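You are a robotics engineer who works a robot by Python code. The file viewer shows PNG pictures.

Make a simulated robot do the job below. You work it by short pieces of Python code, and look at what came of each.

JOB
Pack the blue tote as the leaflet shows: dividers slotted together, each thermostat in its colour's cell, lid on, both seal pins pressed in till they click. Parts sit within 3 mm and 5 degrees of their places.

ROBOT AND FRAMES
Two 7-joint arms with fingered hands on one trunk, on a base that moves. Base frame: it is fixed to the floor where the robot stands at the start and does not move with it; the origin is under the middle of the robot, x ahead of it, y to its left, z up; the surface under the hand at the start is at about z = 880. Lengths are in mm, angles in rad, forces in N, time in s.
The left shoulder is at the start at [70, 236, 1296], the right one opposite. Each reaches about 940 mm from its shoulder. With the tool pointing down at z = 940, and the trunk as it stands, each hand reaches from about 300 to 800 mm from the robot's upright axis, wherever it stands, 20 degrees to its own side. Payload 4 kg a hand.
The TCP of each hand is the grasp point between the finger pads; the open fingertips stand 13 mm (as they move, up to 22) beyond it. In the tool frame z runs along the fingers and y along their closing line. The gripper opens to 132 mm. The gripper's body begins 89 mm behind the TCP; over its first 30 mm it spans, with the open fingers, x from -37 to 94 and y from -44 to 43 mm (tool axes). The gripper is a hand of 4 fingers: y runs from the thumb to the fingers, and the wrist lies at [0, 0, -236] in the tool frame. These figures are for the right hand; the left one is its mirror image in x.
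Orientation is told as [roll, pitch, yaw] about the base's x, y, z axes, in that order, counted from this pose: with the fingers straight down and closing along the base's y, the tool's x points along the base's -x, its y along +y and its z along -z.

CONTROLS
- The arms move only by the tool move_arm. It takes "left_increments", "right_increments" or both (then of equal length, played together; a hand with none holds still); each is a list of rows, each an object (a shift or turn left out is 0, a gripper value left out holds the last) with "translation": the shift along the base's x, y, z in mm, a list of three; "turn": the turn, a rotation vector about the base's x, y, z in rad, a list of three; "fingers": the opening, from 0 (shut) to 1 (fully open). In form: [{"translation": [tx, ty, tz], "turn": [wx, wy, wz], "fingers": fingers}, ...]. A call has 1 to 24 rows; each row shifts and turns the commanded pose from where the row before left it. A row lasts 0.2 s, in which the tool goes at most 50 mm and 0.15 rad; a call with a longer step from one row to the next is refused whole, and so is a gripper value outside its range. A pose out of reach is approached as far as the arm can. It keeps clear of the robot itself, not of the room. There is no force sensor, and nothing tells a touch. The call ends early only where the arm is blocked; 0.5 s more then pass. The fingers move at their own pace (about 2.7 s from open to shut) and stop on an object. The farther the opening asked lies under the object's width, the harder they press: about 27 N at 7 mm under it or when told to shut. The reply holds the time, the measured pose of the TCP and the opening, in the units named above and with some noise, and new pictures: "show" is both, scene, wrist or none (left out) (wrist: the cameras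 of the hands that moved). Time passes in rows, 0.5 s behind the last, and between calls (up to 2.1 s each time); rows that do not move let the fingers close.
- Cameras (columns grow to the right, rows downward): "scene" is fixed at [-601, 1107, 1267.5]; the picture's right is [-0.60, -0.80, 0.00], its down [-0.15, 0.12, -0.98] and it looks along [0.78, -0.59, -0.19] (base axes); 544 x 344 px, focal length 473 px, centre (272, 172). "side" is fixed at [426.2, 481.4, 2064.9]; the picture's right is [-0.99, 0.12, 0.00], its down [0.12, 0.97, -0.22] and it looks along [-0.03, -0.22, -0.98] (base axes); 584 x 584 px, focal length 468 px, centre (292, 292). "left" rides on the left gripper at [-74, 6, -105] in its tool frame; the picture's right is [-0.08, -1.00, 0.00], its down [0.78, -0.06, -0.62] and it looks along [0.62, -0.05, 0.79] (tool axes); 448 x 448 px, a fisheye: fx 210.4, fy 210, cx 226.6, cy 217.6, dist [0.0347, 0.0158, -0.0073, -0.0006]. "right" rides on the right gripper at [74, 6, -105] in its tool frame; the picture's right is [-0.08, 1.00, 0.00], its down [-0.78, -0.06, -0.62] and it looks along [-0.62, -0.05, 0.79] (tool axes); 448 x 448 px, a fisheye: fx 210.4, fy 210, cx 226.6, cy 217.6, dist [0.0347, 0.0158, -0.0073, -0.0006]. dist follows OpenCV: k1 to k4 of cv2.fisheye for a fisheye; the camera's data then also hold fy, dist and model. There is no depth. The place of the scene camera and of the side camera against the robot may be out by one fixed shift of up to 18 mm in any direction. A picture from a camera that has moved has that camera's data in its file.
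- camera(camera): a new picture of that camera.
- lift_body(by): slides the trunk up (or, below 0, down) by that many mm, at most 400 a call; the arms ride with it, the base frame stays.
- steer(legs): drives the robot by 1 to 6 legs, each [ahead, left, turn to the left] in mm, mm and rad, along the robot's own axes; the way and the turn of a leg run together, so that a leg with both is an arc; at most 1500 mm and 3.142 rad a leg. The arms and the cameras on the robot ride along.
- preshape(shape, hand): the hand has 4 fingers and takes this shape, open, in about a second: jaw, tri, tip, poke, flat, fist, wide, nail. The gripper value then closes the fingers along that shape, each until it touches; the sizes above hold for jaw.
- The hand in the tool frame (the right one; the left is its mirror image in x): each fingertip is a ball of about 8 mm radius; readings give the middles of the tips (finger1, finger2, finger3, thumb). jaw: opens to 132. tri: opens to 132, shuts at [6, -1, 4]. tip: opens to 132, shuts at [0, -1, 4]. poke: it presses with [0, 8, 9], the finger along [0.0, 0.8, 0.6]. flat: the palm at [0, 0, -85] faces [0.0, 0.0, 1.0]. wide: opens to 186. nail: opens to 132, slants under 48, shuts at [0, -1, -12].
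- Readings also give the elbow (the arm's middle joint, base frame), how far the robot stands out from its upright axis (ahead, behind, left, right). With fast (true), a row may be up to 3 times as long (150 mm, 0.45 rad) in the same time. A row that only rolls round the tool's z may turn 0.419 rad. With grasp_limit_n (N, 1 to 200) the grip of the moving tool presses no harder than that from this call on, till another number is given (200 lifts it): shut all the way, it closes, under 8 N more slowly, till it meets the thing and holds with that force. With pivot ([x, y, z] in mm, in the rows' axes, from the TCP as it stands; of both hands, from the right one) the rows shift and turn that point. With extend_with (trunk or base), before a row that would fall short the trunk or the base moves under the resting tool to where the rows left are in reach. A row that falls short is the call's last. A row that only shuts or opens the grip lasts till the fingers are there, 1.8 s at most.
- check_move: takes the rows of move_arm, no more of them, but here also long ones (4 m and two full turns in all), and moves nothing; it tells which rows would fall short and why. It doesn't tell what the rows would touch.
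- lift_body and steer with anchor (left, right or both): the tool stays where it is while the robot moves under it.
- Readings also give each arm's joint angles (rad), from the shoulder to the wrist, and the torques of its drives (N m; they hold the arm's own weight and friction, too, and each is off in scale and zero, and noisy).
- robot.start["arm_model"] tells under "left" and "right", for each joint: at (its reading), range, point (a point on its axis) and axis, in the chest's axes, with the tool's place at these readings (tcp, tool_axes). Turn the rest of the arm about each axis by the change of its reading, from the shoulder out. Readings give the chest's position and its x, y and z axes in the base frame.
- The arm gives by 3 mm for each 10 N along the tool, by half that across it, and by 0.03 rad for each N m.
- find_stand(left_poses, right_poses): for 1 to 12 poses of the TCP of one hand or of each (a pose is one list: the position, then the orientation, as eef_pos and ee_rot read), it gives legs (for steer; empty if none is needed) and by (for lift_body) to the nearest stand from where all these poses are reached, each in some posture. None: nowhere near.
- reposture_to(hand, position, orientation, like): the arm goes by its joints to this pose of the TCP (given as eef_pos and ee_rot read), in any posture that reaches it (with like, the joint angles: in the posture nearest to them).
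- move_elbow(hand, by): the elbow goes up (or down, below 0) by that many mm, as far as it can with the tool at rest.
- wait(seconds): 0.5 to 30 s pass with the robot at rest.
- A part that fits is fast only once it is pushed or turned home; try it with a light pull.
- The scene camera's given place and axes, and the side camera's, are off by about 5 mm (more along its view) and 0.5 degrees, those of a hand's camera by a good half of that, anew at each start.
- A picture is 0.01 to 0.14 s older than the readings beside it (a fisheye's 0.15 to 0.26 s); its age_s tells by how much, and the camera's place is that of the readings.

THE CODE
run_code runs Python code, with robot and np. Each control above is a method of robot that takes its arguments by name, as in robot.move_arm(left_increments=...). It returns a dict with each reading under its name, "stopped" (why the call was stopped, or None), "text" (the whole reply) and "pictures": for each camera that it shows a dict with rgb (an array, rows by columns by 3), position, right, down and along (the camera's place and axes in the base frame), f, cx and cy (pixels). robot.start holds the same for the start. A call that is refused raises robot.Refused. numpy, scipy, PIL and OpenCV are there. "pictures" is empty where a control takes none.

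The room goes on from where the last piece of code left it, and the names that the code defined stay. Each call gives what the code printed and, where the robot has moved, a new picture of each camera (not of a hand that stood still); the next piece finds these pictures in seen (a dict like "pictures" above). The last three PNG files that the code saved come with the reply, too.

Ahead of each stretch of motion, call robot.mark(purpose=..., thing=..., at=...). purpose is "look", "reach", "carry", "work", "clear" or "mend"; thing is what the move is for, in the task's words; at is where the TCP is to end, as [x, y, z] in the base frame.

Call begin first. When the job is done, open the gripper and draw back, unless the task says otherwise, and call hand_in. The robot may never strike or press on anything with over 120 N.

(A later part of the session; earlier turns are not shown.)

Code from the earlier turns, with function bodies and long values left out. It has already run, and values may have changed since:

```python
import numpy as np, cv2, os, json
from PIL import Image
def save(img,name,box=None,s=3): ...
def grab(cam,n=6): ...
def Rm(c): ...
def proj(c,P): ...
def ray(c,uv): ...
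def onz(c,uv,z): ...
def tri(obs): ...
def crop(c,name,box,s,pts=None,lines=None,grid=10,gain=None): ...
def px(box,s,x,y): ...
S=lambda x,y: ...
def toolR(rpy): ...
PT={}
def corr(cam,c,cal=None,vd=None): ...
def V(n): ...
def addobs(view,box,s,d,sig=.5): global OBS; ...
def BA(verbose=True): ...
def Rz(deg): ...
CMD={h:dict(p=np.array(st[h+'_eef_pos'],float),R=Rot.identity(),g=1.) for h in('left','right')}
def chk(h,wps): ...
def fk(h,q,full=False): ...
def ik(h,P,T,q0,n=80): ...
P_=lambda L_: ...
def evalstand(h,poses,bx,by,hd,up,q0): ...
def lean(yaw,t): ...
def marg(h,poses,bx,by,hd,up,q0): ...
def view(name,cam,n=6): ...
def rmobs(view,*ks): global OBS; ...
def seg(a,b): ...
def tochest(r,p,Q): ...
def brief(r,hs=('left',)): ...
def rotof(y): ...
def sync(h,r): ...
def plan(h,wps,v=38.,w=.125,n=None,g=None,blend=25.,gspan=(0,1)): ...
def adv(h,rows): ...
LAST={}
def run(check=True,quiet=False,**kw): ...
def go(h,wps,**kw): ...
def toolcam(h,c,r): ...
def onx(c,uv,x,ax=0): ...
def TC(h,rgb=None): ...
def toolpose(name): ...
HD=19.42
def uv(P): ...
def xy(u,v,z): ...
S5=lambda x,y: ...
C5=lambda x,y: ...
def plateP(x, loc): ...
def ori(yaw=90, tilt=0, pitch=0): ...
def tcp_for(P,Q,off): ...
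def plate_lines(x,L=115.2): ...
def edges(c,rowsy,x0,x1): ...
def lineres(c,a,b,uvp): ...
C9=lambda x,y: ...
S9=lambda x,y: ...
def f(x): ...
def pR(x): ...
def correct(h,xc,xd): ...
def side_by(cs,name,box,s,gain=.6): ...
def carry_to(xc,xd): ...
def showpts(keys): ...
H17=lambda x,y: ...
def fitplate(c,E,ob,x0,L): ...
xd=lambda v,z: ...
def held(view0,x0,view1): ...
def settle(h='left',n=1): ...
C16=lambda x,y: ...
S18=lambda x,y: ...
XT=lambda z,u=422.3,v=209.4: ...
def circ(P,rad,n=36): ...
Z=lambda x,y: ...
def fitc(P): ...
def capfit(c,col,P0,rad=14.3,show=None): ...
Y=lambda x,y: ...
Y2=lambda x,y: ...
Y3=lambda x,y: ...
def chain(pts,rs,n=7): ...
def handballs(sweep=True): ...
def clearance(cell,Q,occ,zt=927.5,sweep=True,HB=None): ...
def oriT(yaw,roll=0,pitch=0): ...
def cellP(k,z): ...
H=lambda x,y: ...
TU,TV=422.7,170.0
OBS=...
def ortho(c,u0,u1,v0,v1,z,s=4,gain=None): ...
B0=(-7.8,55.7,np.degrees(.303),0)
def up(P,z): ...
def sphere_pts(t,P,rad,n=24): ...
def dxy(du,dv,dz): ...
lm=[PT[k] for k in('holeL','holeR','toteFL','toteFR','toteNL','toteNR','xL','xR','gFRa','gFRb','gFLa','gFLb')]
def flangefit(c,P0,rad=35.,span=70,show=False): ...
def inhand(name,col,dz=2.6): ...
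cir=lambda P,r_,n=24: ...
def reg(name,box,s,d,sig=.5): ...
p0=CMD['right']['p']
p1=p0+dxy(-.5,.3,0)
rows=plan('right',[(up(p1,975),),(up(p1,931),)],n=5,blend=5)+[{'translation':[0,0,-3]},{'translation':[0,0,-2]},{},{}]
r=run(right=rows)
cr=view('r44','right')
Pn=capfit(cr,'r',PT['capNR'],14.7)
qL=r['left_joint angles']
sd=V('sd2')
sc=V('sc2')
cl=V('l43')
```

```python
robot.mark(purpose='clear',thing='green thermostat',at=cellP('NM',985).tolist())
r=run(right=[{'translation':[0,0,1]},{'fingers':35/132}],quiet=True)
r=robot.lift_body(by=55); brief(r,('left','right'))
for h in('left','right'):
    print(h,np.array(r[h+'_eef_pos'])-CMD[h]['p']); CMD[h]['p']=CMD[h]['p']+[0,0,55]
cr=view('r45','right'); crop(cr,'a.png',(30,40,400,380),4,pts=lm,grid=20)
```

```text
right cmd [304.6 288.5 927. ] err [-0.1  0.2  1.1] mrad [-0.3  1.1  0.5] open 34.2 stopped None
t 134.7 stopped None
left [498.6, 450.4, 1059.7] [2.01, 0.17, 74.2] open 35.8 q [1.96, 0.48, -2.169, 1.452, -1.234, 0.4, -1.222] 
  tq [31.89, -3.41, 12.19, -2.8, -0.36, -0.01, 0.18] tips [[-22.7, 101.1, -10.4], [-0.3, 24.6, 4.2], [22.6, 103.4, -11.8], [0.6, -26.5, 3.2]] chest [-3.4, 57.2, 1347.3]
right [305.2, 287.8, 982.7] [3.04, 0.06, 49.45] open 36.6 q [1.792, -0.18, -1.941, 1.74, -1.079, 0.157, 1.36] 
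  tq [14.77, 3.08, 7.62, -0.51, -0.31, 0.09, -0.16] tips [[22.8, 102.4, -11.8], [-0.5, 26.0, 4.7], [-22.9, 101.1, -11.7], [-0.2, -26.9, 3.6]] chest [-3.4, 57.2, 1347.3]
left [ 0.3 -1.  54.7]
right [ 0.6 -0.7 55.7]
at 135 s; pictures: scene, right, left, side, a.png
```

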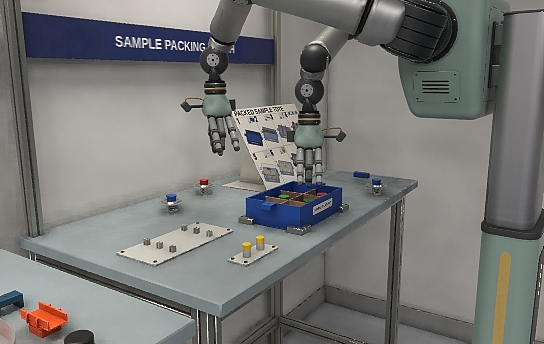

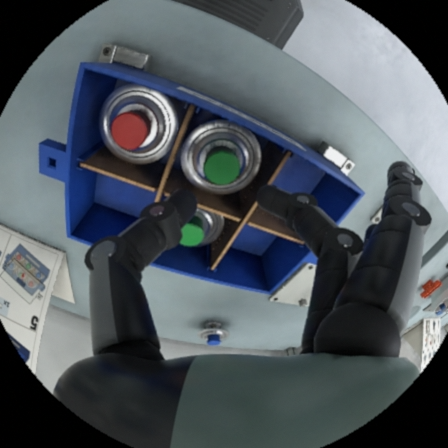

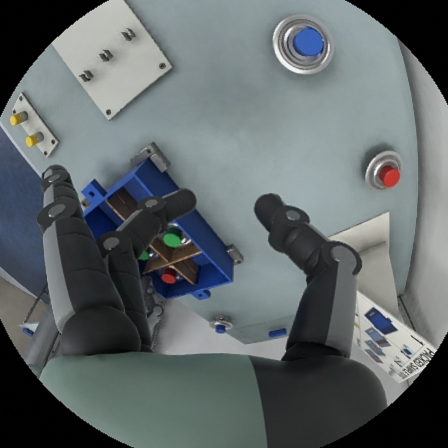

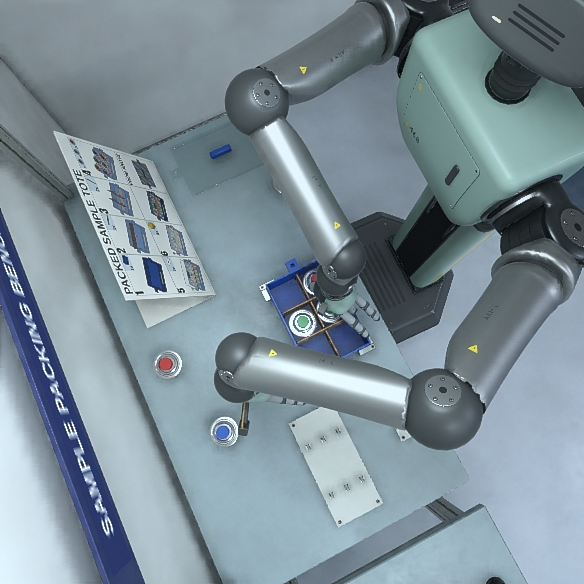

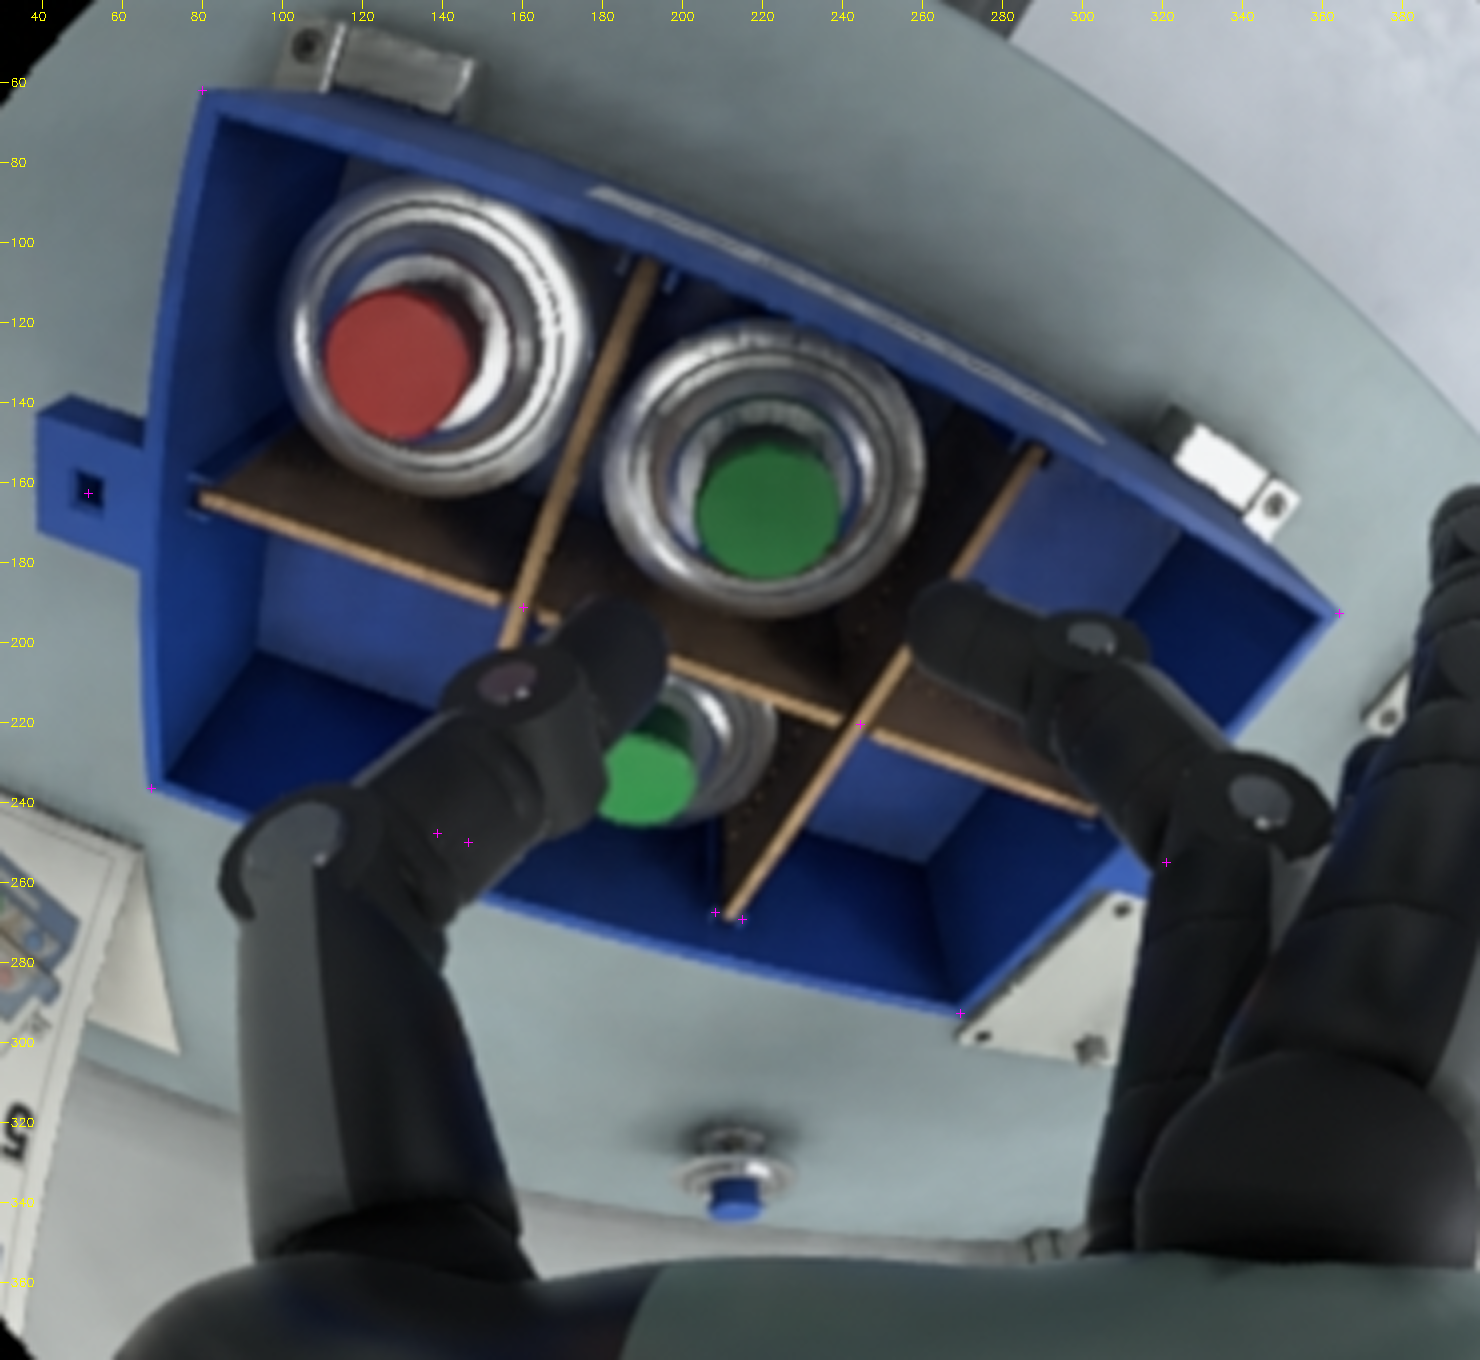

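```python
reg('r45',(30,40,400,380),4,{'holeR':(88,492),'toteNR':(203,90),'toteFR':(149,789),'toteFL':(961,1014),'toteNL':(1338,613),'xL':(859,725),'xR':(522,607)})
cr=V('r45')
for k,col in(('NR','r'),('NM','g')): capfit(cr,col,cellP(k,931.3),14.7)
QB=oriT(130,2)
robot.mark(purpose='reach',thing='blue thermostat',at=up(PT['blueR'],958).tolist())
r=go('right',[(xy(372,0,990),oriT(80,2)),(up(PT['blueR'],985),QB),(up(PT['blueR'],957),QB)],g=46/132,blend=25,v=36,w=.14) if False else run(right=plan('right',[(xy(372,0,990),oriT(80,2)),(up(PT['blueR'],985),QB),(up(PT['blueR'],957),QB)],g=46/132,blend=25,v=36,w=.135)+[{},{}])
cr=view('r46','right'); P,C,F=inhand('r46','b',927.1-toolpose('r46')[0][2])
```

```text
r45 [ 0.2  0.1  0.1 -0.7  1.3  1. ] res [-0.1  0.2 -0.2 -0.1  0.3 -0.2 -0.4  0.   0.2 -0.   0.  -0.2  0.2  0.1]
cap [383.1  91.5 931.3] n 21 rms 0.1 free fit [383.2  91.4  14.6]
cap [384.7 169.3 931.3] n 21 rms 0.26 free fit [385.4 169.7  14. ]
right cmd [373.8 -65.  957. ] err [0.7 0.3 1.9] mrad [-0.3  3.6 -3.9] open 46.8 stopped None
t 139.3 stopped None
right [374.5, -64.7, 958.9] [2.12, -0.17, 149.2] open 46.8 q [1.82, 0.831, -2.203, 2.416, -1.166, -0.187, -0.813] 
  tq [11.38, -1.34, 5.2, 2.24, -0.29, -0.1, -0.1] tips [[22.8, 102.4, -11.8], [-0.6, 31.2, 4.7], [-22.9, 101.1, -11.7], [-0.2, -33.4, 2.3]] chest [-2.5, 53.7, 1348.6]
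cap [ 329.9 -189.4  927.1] n 21 rms 0.17 free fit [ 329.7 -189.2   14.5]
flange [ 328.1 -188.7  908. ] n 29 rms 0.66 free [ 329.5 -190.5   33.2]
r46 tool [ 331.6 -186.7  958.3] cap-tool [ -1.7  -2.8 -31.2] flange-cap [ -1.8   0.7 -19.1]
at 139 s; pictures: scene, right, side
```

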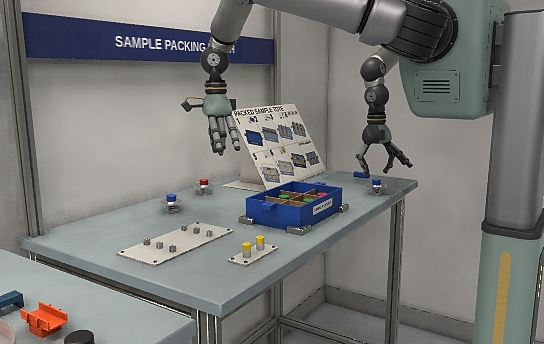

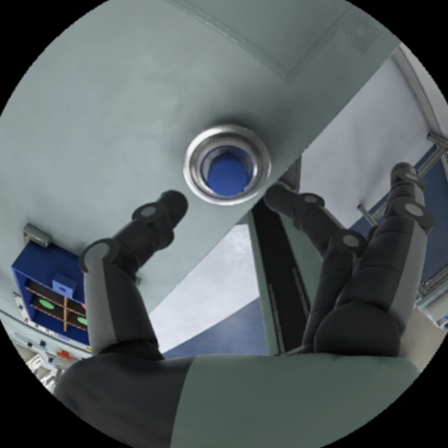

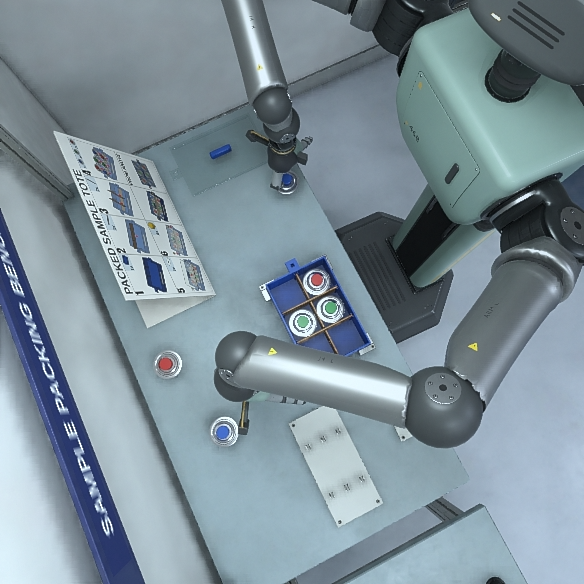

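```python
pr=CMD['right']['p']+dxy(-1.2,-2.2,925.0-958.5)
robot.mark(purpose='reach',thing='blue thermostat',at=pr.tolist())
r=run(right=plan('right',[(pr,)],n=4,g=38/132)+[{},{'fingers':18/132},{},{},{}],grasp_limit_n=12)
cr=view('r47','right'); P,C,F=inhand('r47','b',927.1-toolpose('r47')[0][2])
crop(cr,'a.png',(130,120,320,300),5)
```

```text
right cmd [373.4 -67.4 923.5] err [ 0.7 -1.6  2.2] mrad [-0.3  3.6 -3.9] open 24.6 stopped None
t 142.1 stopped None
right [374.1, -69.0, 925.7] [2.12, -0.17, 149.2] open 24.6 q [1.71, 0.833, -2.206, 2.354, -1.14, -0.272, -0.874] 
  tq [11.83, 0.15, 4.75, 3.25, -0.3, -0.04, -0.16] tips [[23.0, 93.9, -5.0], [0.4, 18.6, 5.3], [-23.6, 93.6, -4.5], [-0.4, -22.3, 3.0]] chest [-3.5, 53.6, 1348.1]
cap [ 329.1 -189.5  927.1] n 21 rms 0.14 free fit [ 329.1 -189.5   14.7]
flange [ 328.  -189.9  908. ] n 26 rms 0.41 free [ 328.6 -190.5   34.3]
r47 tool [ 330.1 -190.   927. ] cap-tool [-1.   0.5  0.1] flange-cap [ -1.1  -0.5 -19.1]
at 142 s; pictures: scene, right, side, a.png
```

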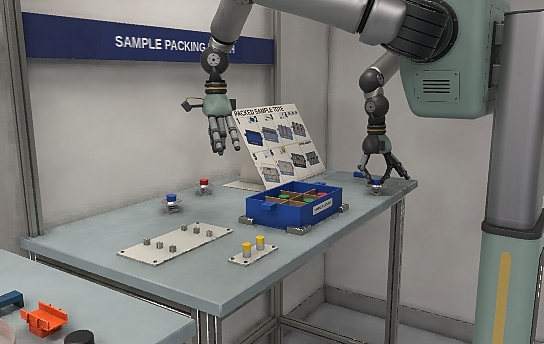

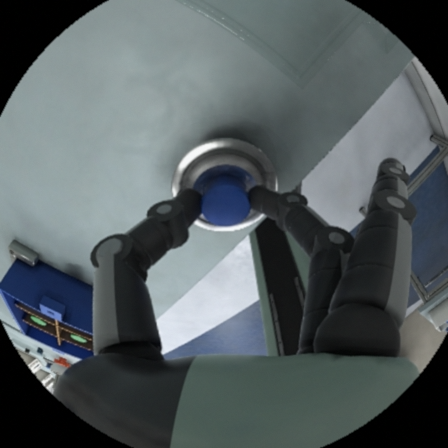

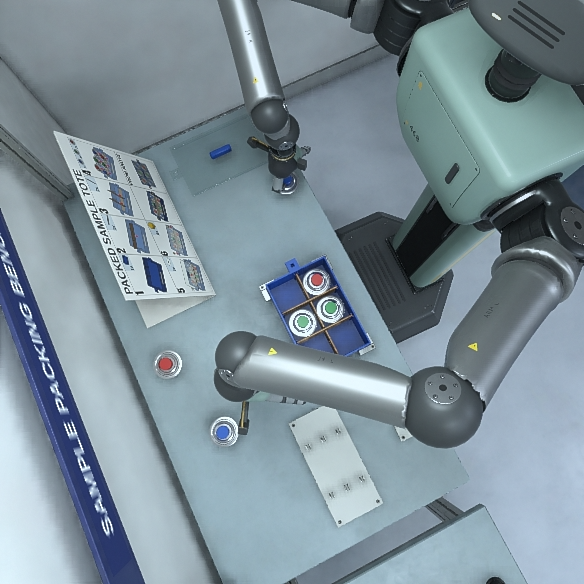

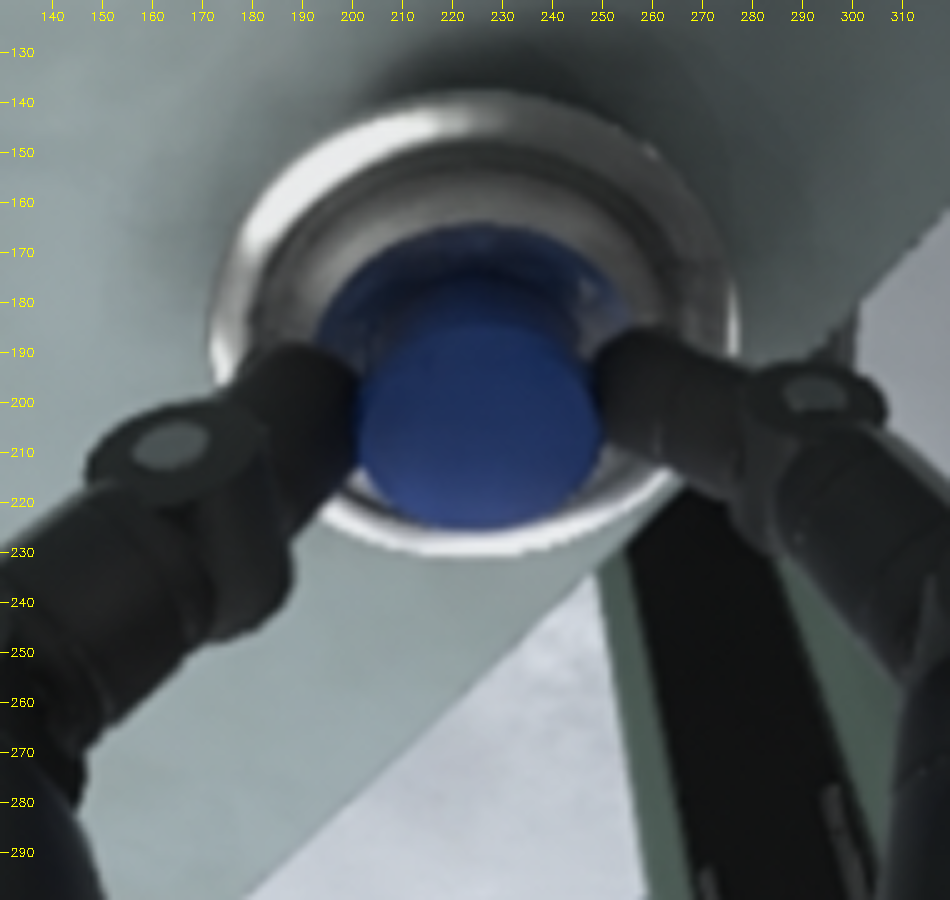

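```python
QF=oriT(225,2)
robot.mark(purpose='carry',thing='blue thermostat',at=cellP('FR',930).tolist())
q0=CMD['right']['p']; tgt=cellP('FR',985)+dxy(-1.2,.5,0)
rowsR=[{'translation':[0,0,4]},{'translation':[0,0,10]}]; CMD['right']['p']=q0+[0,0,14]
rowsR+=plan('right',[(up(q0,975),),(xy(400,-50,1006),oriT(180,2)),(up(tgt,1006),QF),(tgt,)],v=34,w=.135,blend=25); CMD['right']['p']=q0
r=run(right=rowsR+[{},{}])
cr=view('r48','right'); P,C,F=inhand('r48','b',.8)
crop(cr,'a.png',(60,40,420,380),4,pts=lm,grid=20)
```

```text
right cmd [403.7 239.9 985. ] err [ 0.8 -0.5  0.9] mrad [ 0.8  4.  -0.8] open 24.4 stopped None
t 146.7 stopped None
right [404.5, 239.4, 985.9] [1.78, -0.06, -115.62] open 24.4 q [1.826, -0.035, -2.021, 1.707, -1.11, 0.171, -2.238] 
  tq [17.5, 2.9, 7.34, -0.64, -0.3, -0.06, -0.06] tips [[23.2, 78.6, 3.6], [0.4, 18.6, 5.3], [-23.7, 77.8, 2.8], [0.1, -20.8, 2.8]] chest [-3.1, 56.1, 1349.8]
cap [463.7  91.  987.2] n 21 rms 0.31 free fit [463.   90.3  13.9]
flange [463.   90.8 968.1] n 29 rms 0.32 free [462.2  90.1  35.8]
r48 tool [462.9  91.9 986.4] cap-tool [ 0.8 -0.9  0.8] flange-cap [ -0.7  -0.2 -19.1]
at 147 s; pictures: scene, right, side, a.png
```

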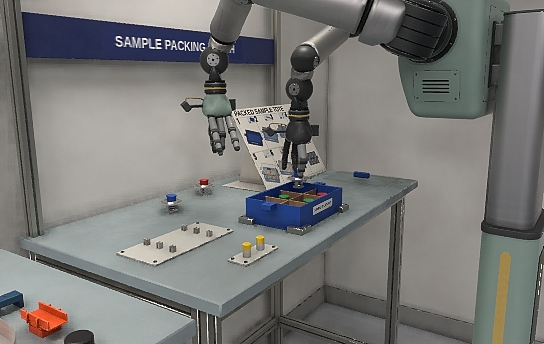

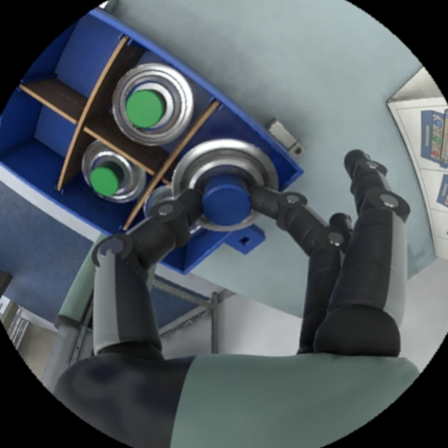

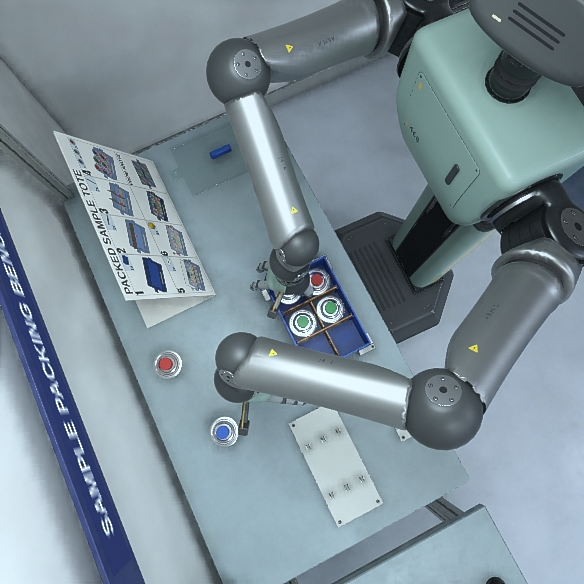

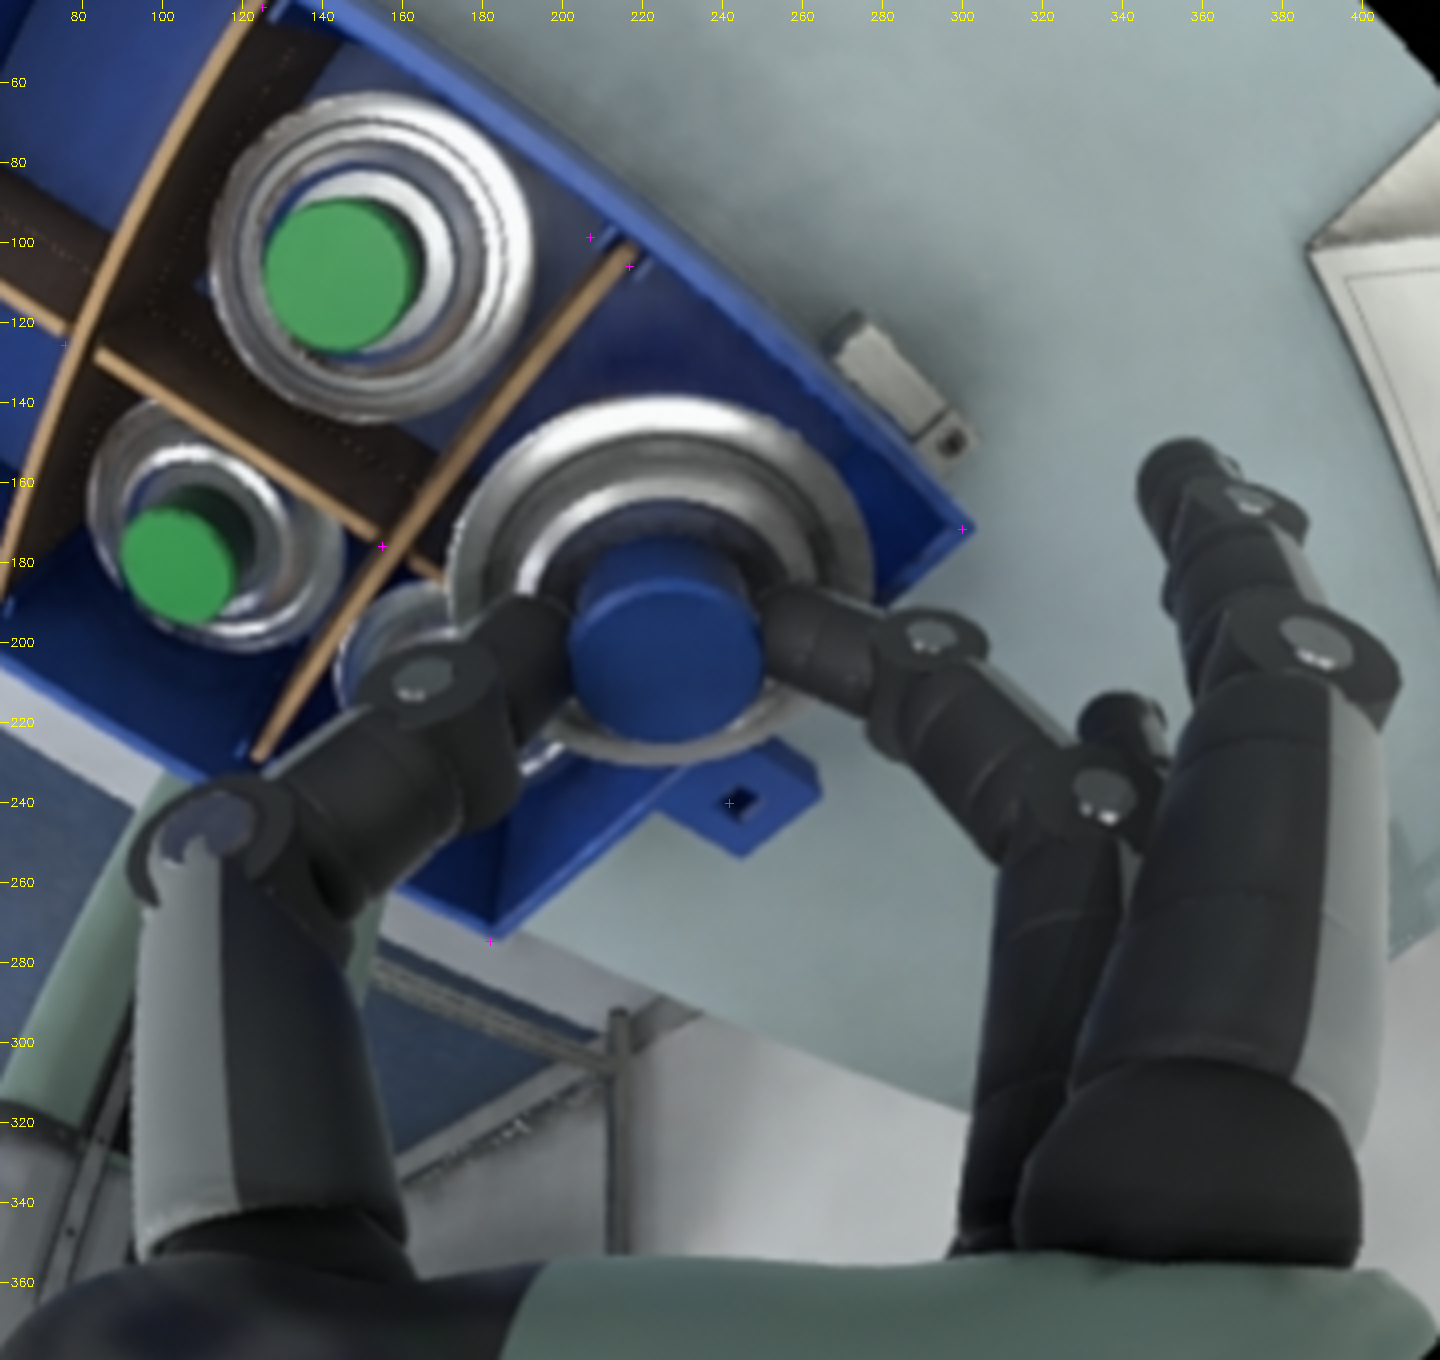

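```python
reg('r48',(60,40,420,380),4,{'holeR':(739,802),'toteNR':(497,938),'toteFR':(976,528),'xL':(80,336),'xR':(393,546)})
P,C,F=inhand('r48','b',.8); cr=V('r48')
for k in('FM','NM'): capfit(cr,'g',cellP(k,931.3),14.7)
d=cellP('FR',0)-(C+F)/2; d[2]=0; print('corr',uv(d)); assert np.linalg.norm(d)<4
p0=CMD['right']['p']; p1=p0+.85*d
rows=plan('right',[(up(p1,975),),(up(p1,932),)],n=5,blend=5)+[{'translation':[0,0,-3]},{'translation':[0,0,-2]},{},{}]
r=run(right=rows)
cr=view('r49','right'); P,C,F=inhand('r49','b',.8)
crop(cr,'a.png',(20,40,400,380),3,pts=lm,grid=20)
```

```text
r48 [-2.2  0.8  0.4  2.4  3.   2.6] res [ 0.2 -0.2  0.4  0.3 -0.4  0.2 -0.7  0.6  0.3 -0.9]
cap [461.8  92.7 987.6] n 21 rms 0.31 free fit [461.1  92.   13.9]
flange [461.   92.5 968.5] n 29 rms 0.33 free [460.3  91.8  35.7]
r48 tool [461.   93.5 986.8] cap-tool [ 0.8 -0.8  0.8] flange-cap [ -0.8  -0.2 -19.1]
cap [461.  169.2 931.3] n 21 rms 0.21 free fit [460.5 169.5  14.2]
cap [383.7 169.1 931.3] n 21 rms 0.12 free fit [383.4 169.2  14.5]
corr [ 0.3 -1.1  0. ]
right cmd [404.2 239.1 927. ] err [ 0.1 -0.2  2.8] mrad [-0.1  2.2 -0.7] open 24.4 stopped None
t 148.5 stopped None
right [404.3, 238.9, 929.8] [1.89, -0.06, -115.62] open 24.4 q [1.723, -0.066, -2.096, 1.641, -1.052, 0.091, -2.265] 
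  tq [16.41, 0.35, 5.52, 0.22, -0.44, 0.03, -0.14] tips [[23.2, 78.6, 3.6], [0.4, 18.6, 5.3], [-23.7, 77.8, 2.8], [0.1, -20.8, 2.8]] chest [-3.4, 56.3, 1349.8]
cap [463.   89.6 931.3] n 21 rms 0.45 free fit [462.3  88.7  13.7]
flange [462.1  89.6 912.2] n 29 rms 1.1 free [459.2  86.6  38.8]
r49 tool [462.6  90.6 930.5] cap-tool [ 0.4 -1.   0.8] flange-cap [ -0.9  -0.  -19.1]
at 149 s; pictures: scene, right, side, a.png
```

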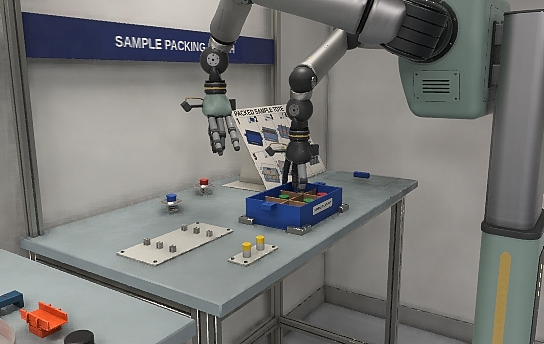

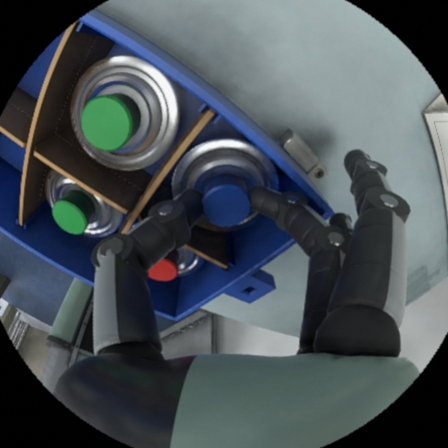

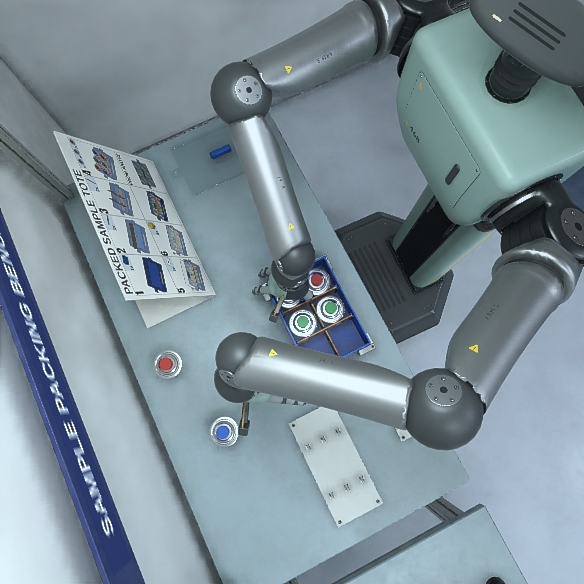

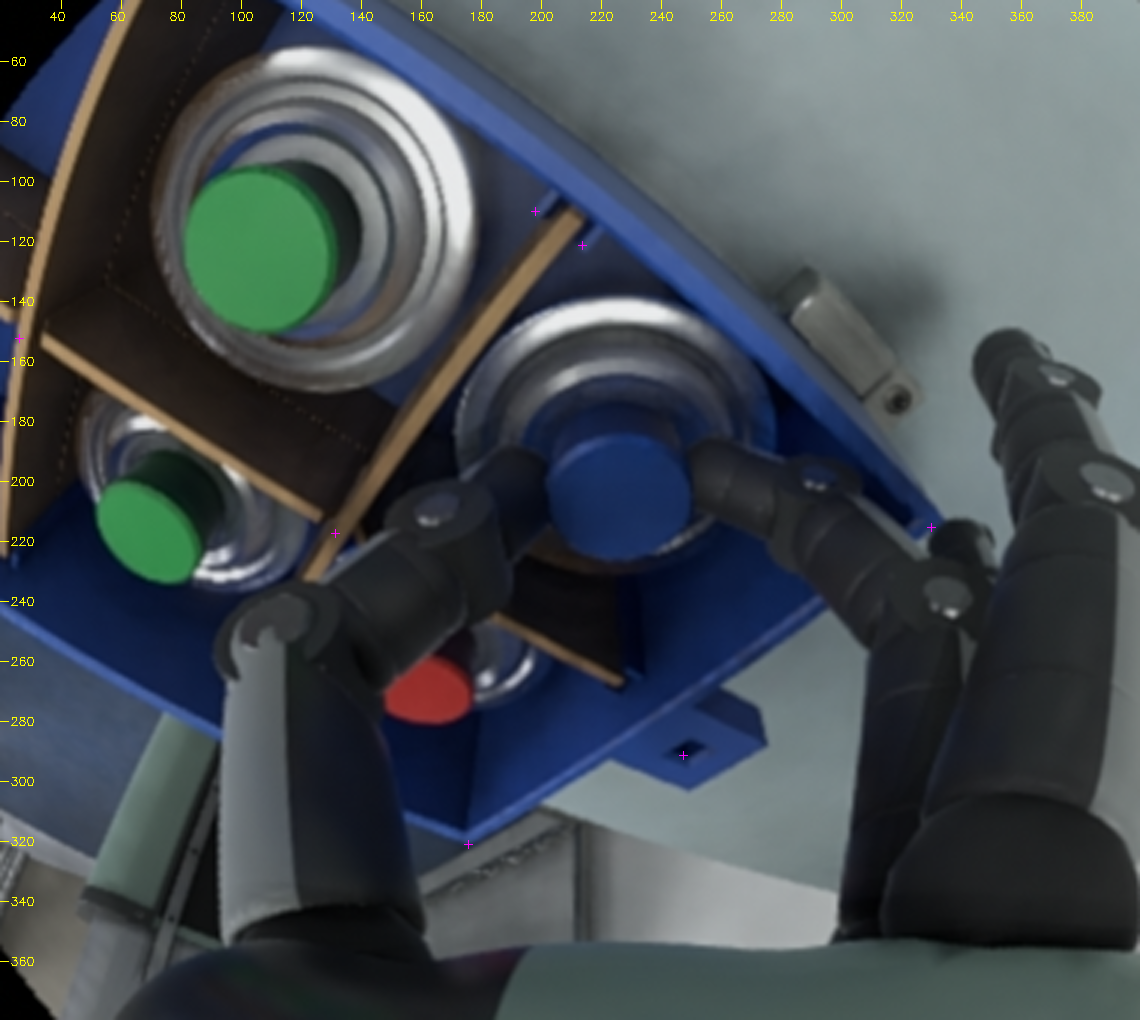

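```python
qL=LAST['r']['left_joint angles']; qR0=[1.9,.4,-2.1,2.0,-1.1,.1,-1.]
def stand(fw,lf,dh=0):
    b=Rz(HD).apply([fw,lf,0]); return (B0[0]+b[0],B0[1]+b[1],B0[2]+dh)
P1=[('rF',up(PT['redF'],z),oriT(65,2)) for z in(1000,924)]+[('FL',cellP('FL',z),oriT(-45,2)) for z in(1002,928)]+[('bL',up(PT['blueL'],z),oriT(45,2)) for z in(1000,924)]
for fw,lf,dh,upz in[(110,-40,0,55),(110,-80,0,55),(105,-120,0,55),(110,-120,0,55),(105,-80,0,30),(90,-40,-6,55),(70,-40,-12,55),(60,-80,-12,55)]:
    print((fw,lf,dh,upz),marg('left',P1,*stand(fw,lf,dh),upz,qL))
P2L=[('NL',cellP('NL',z),oriT(45,2)) for z in(1002,928)]+[(k,up(PT[k],z),oriT(90)) for k in('pinA','pinB') for z in(1000,912)]+[(k,up(PT[k],z),oriT(90)) for k in('holeL','holeR') for z in(1005,)]
P2R=[('lid',xy(449,-347,z),oriT(180)) for z in(1000,910)]+[('tote',xy(TU,TV,z),oriT(90)) for z in(1010,965)]
for fw,lf,dh,upz in[(0,0,0,55),(-30,0,0,55),(-30,20,0,55),(0,-40,0,55),(-20,-40,5,55),(-20,0,5,55),(-40,-40,5,55)]:
    print((fw,lf,dh,upz),marg('left',P2L,*stand(fw,lf,dh),upz,qL),marg('right',P2R,*stand(fw,lf,dh),upz,qR0))
```

```text
(110, -40, 0, 55) [0.29, 0.13, 0.02, 0.14, 0.29, 0.36]
(110, -80, 0, 55) [0.29, 0.21, 0.03, 0.15, 0.27, 0.35]
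(105, -120, 0, 55) [0.28, 0.21, 0.07, 0.14, 0.26, 0.35]
(110, -120, 0, 55) [0.29, 0.27, 0.06, 0.14, 0.26, 0.35]
(105, -80, 0, 30) [0.27, 0.22, 0.01, 0.12, 0.25, 0.32]
(90, -40, -6, 55) [0.28, 0.19, 0.01, 0.13, 0.26, 0.35]
(70, -40, -12, 55) [0.27, 0.24, 0.0, 0.13, 0.23, 0.34]
(60, -80, -12, 55) [0.26, 0.2, 0.04, 0.18, 0.22, 0.33]
(0, 0, 0, 55) [0.17, 0.28, 0.01, 0.29, -0.04, 0.29, 0.26, 0.4] [0.21, 0.36, 0.18, 0.17]
(-30, 0, 0, 55) [0.27, 0.35, 0.06, 0.3, 0.01, 0.3, 0.27, 0.39] [0.24, 0.38, 0.18, 0.17]
(-30, 20, 0, 55) [0.28, 0.36, 0.09, 0.31, 0.03, 0.3, 0.29, 0.39] [0.23, 0.38, 0.23, 0.22]
(0, -40, 0, 55) [0.16, 0.27, -0.04, 0.29, -0.03, 0.28, 0.22, 0.39] [0.24, 0.37, 0.07, 0.06]
(-20, -40, 5, 55) [0.29, 0.35, 0.09, 0.31, 0.05, 0.31, 0.28, 0.4] [0.19, 0.35, 0.17, 0.16]
(-20, 0, 5, 55) [0.3, 0.37, 0.14, 0.32, 0.09, 0.31, 0.31, 0.39] [0.16, 0.35, 0.28, 0.27]
(-40, -40, 5, 55) [0.32, 0.36, 0.13, 0.32, 0.09, 0.32, 0.29, 0.39] [0.21, 0.36, 0.17, 0.16]
at 149 s; pictures: none, as the robot has not moved
```

```python
robot.mark(purpose='clear',thing='blue thermostat',at=xy(440,-330,1020).tolist())
r=run(right=[{'translation':[0,0,1.2]},{'fingers':35/132}],quiet=True)
p0=CMD['right']['p']
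rows=[{'translation':[0,0,5]},{'translation':[0,0,12]}]; CMD['right']['p']=p0+[0,0,17]
rows+=plan('right',[(up(p0,995),),(xy(440,-330,1020),oriT(180))],v=38,blend=25); CMD['right']['p']=p0
r=run(right=rows+[{},{}])
cr=view('r50','right',12); sd=view('sd50','side',12)
Image.fromarray(np.hstack([ortho(c_,260,640,-450,-200,890,2.5,5) for c_ in(cr,sd)])).save('a.png')
Image.fromarray(ortho(sd,320,530,10,330,931.3,4)).save('b.png')
for k,col in(('NR','r'),('NM','g'),('FM','g'),('FR','b')): capfit(sd,col,cellP(k,931.3),14.7)
```

```text
right cmd [404.2 239.1 928.2] err [0.5 0.2 0.7] mrad [-1.   4.8 -0.8] open 35.3 stopped None
right cmd [ 524.7 -164.9 1020. ] err [1.3 0.2 1.3] mrad [-2.6  4.4  1.7] open 34.0 stopped None
t 154.6 stopped None
right [526.0, -164.7, 1021.3] [0.06, -0.29, -160.49] open 34.0 q [2.096, 1.119, -2.286, 2.037, -1.265, 0.094, -2.33] 
  tq [11.72, -5.04, 7.26, 0.92, -0.2, -0.15, -0.07] tips [[23.4, 102.6, -12.1], [0.3, 25.4, 6.0], [-23.3, 99.1, -10.3], [-0.1, -26.5, 4.0]] chest [-4.6, 54.1, 1349.9]
cap [383.9  91.9 931.3] n 21 rms 0.36 free fit [383.1  90.9  13.7]
cap [385.7 170.  931.3] n 21 rms 0.26 free fit [385.  169.5  14. ]
cap [462.8 170.9 931.3] n 21 rms 0.42 free fit [462.  169.8  13.7]
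cap [461.7  91.1 931.3] n 21 rms 0.72 free fit [460.8  89.1  13.1]
at 155 s; pictures: scene, right, side, a.png, b.png
```

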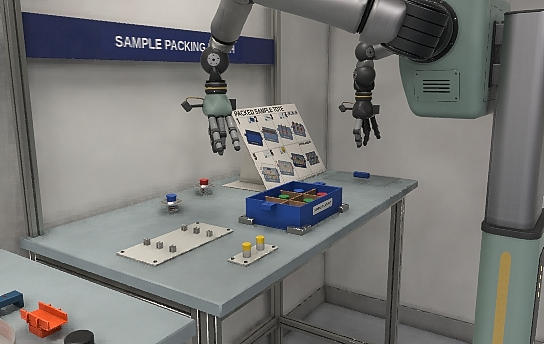

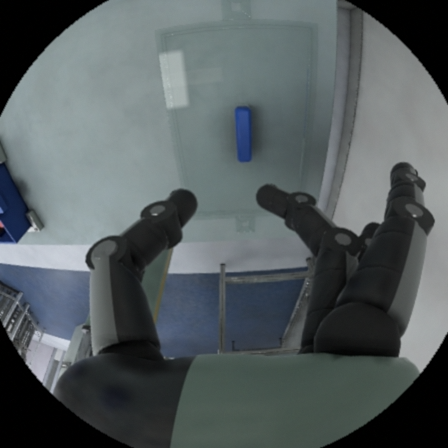

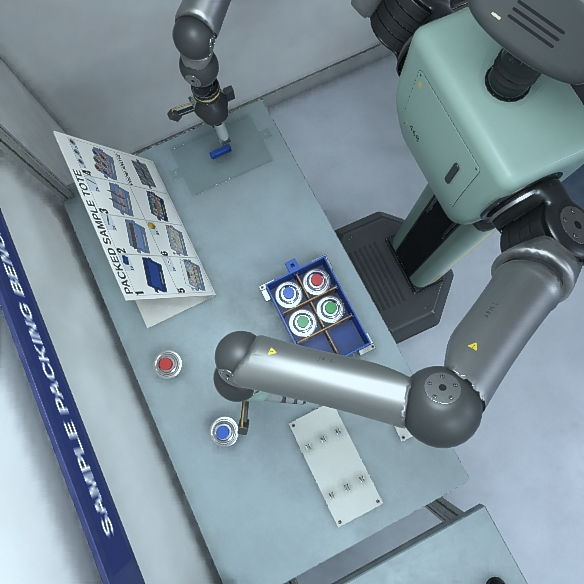

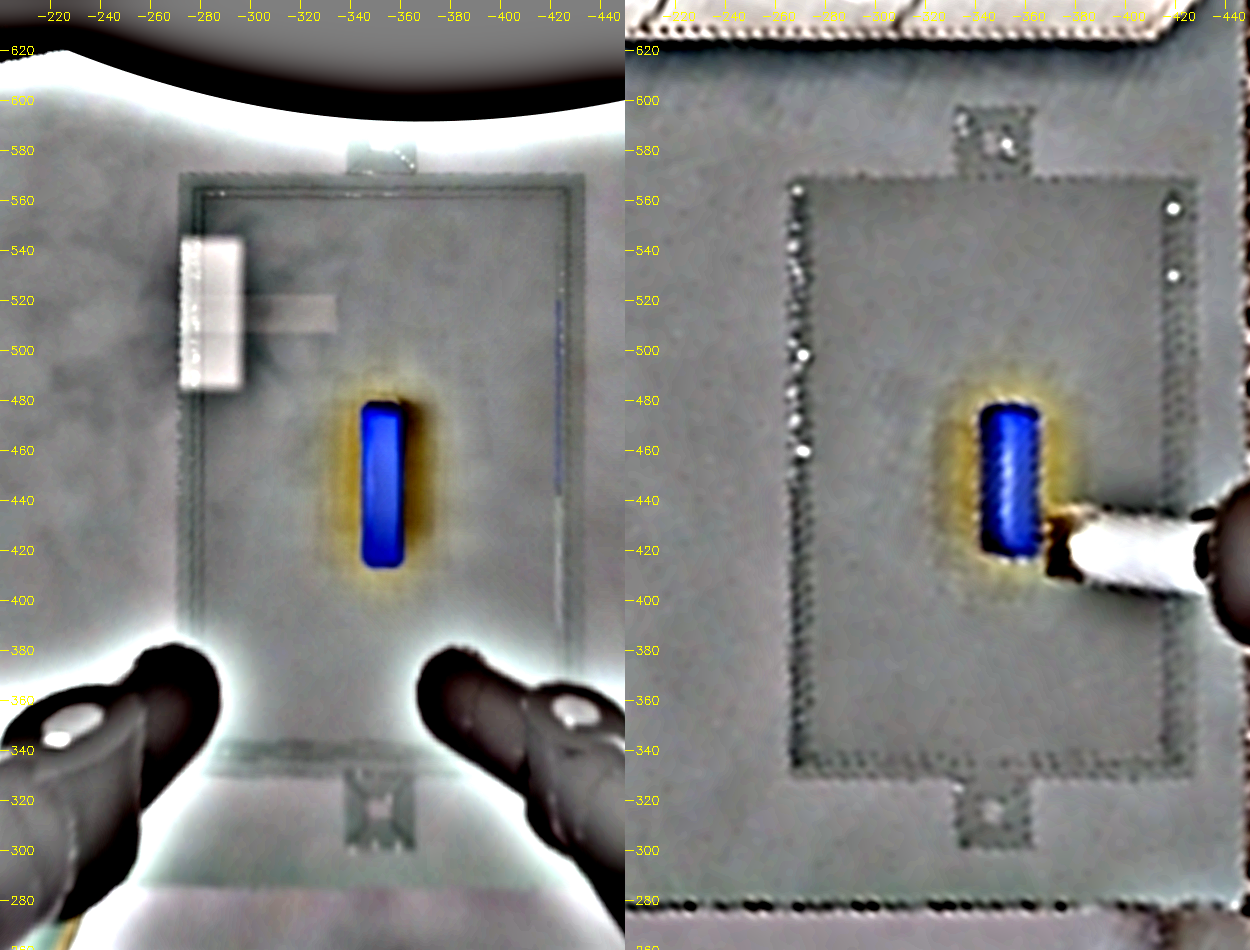

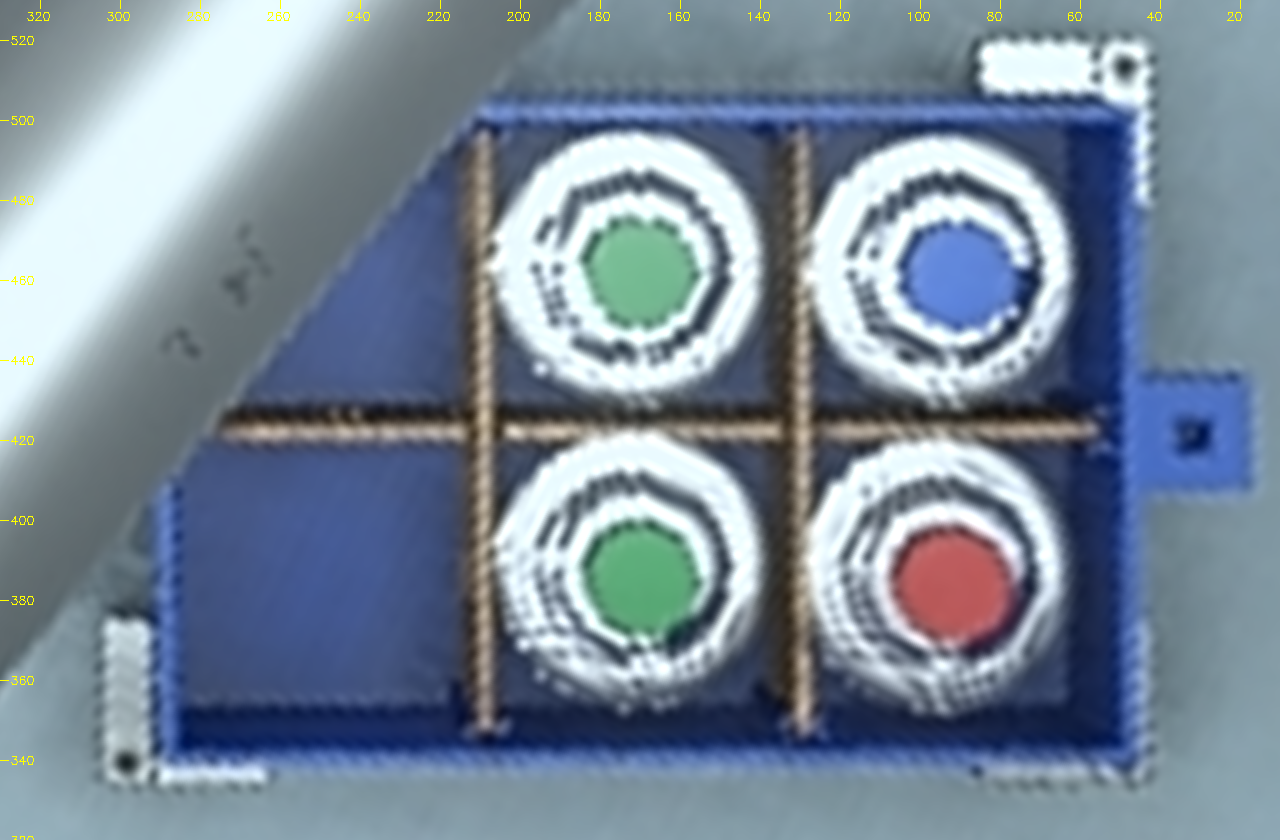

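```python
robot.mark(purpose='reach',thing='red thermostat',at=up(PT['redF'],958).tolist())
leg=Rz(HD-B0[2]).apply([110,-70,0])
r=robot.steer(legs=[[float(leg[0]),float(leg[1]),0.]]); LAST['r']=r
print(r['text'])
sync('left',r); sync('right',r); print(uv(CMD['left']['p']),uv(CMD['right']['p']))
cl=view('l51','left'); capfit(cl,'r',PT['redF'],14.7); capfit(cl,'b',PT['blueL'],14.7)
crop(cl,'a.png',(0,0,448,448),3,pts=lm+[PT['redF'],PT['blueL'],PT['rkFR'],PT['rkNR']],grid=40)
```

```text
clock: 156.5
left_eef_pos: [624.3, 419.8, 1060.1]
left_ee_rot: [0.036, 0.002, 1.296]
left_opening: 35.9
left_shape: tip
left_fingertips: [[-22.7, 101.1, -10.4], [-0.3, 24.6, 4.2], [22.6, 103.4, -11.8], [0.6, -26.5, 3.2]]
left_joint angles: [1.958, 0.482, -2.171, 1.452, -1.232, 0.398, -1.222]
left_joint torques: [31.69, -3.22, 12.28, -2.88, -0.33, -0.13, 0.14]
left_elbow: [362.1, 491.3, 1456.9]
right_eef_pos: [652.0, -195.6, 1020.9]
right_ee_rot: [-0.001, -0.005, -2.799]
right_opening: 34.0
right_shape: tip
right_fingertips: [[23.4, 102.6, -12.1], [0.3, 25.4, 6.0], [-23.3, 99.1, -10.3], [-0.1, -26.5, 4.0]]
right_joint angles: [2.096, 1.121, -2.286, 2.037, -1.265, 0.093, -2.33]
right_joint torques: [12.56, -5.18, 6.77, 0.75, -0.28, -0.11, -0.12]
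right_elbow: [499.8, -418.7, 1422.1]
trunk travel left (down, up): [-829.0, 111.0]
robot x, y, heading: [119.3, 25.1, 0.309]
stands out: [667.0, 288.0, 457.0, 621.0]
chest position: [124.0, 23.9, 1349.2]
chest axes: [[0.9539, 0.3002, -0.0043], [-0.3002, 0.9539, 0.001], [0.0044, 0.0003, 1.0]]
[ 728.4  188.3 1060.1] [ 549.9 -401.3 1020.9]
cap [802.2 111.6 927.1] n 21 rms 0.1 free fit [802.2 111.8  14.9]
cap [745.1 318.1 927.1] n 21 rms 0.77 free fit [746.3 315.3  17.4]
at 157 s; pictures: scene, right, left, side, a.png
```

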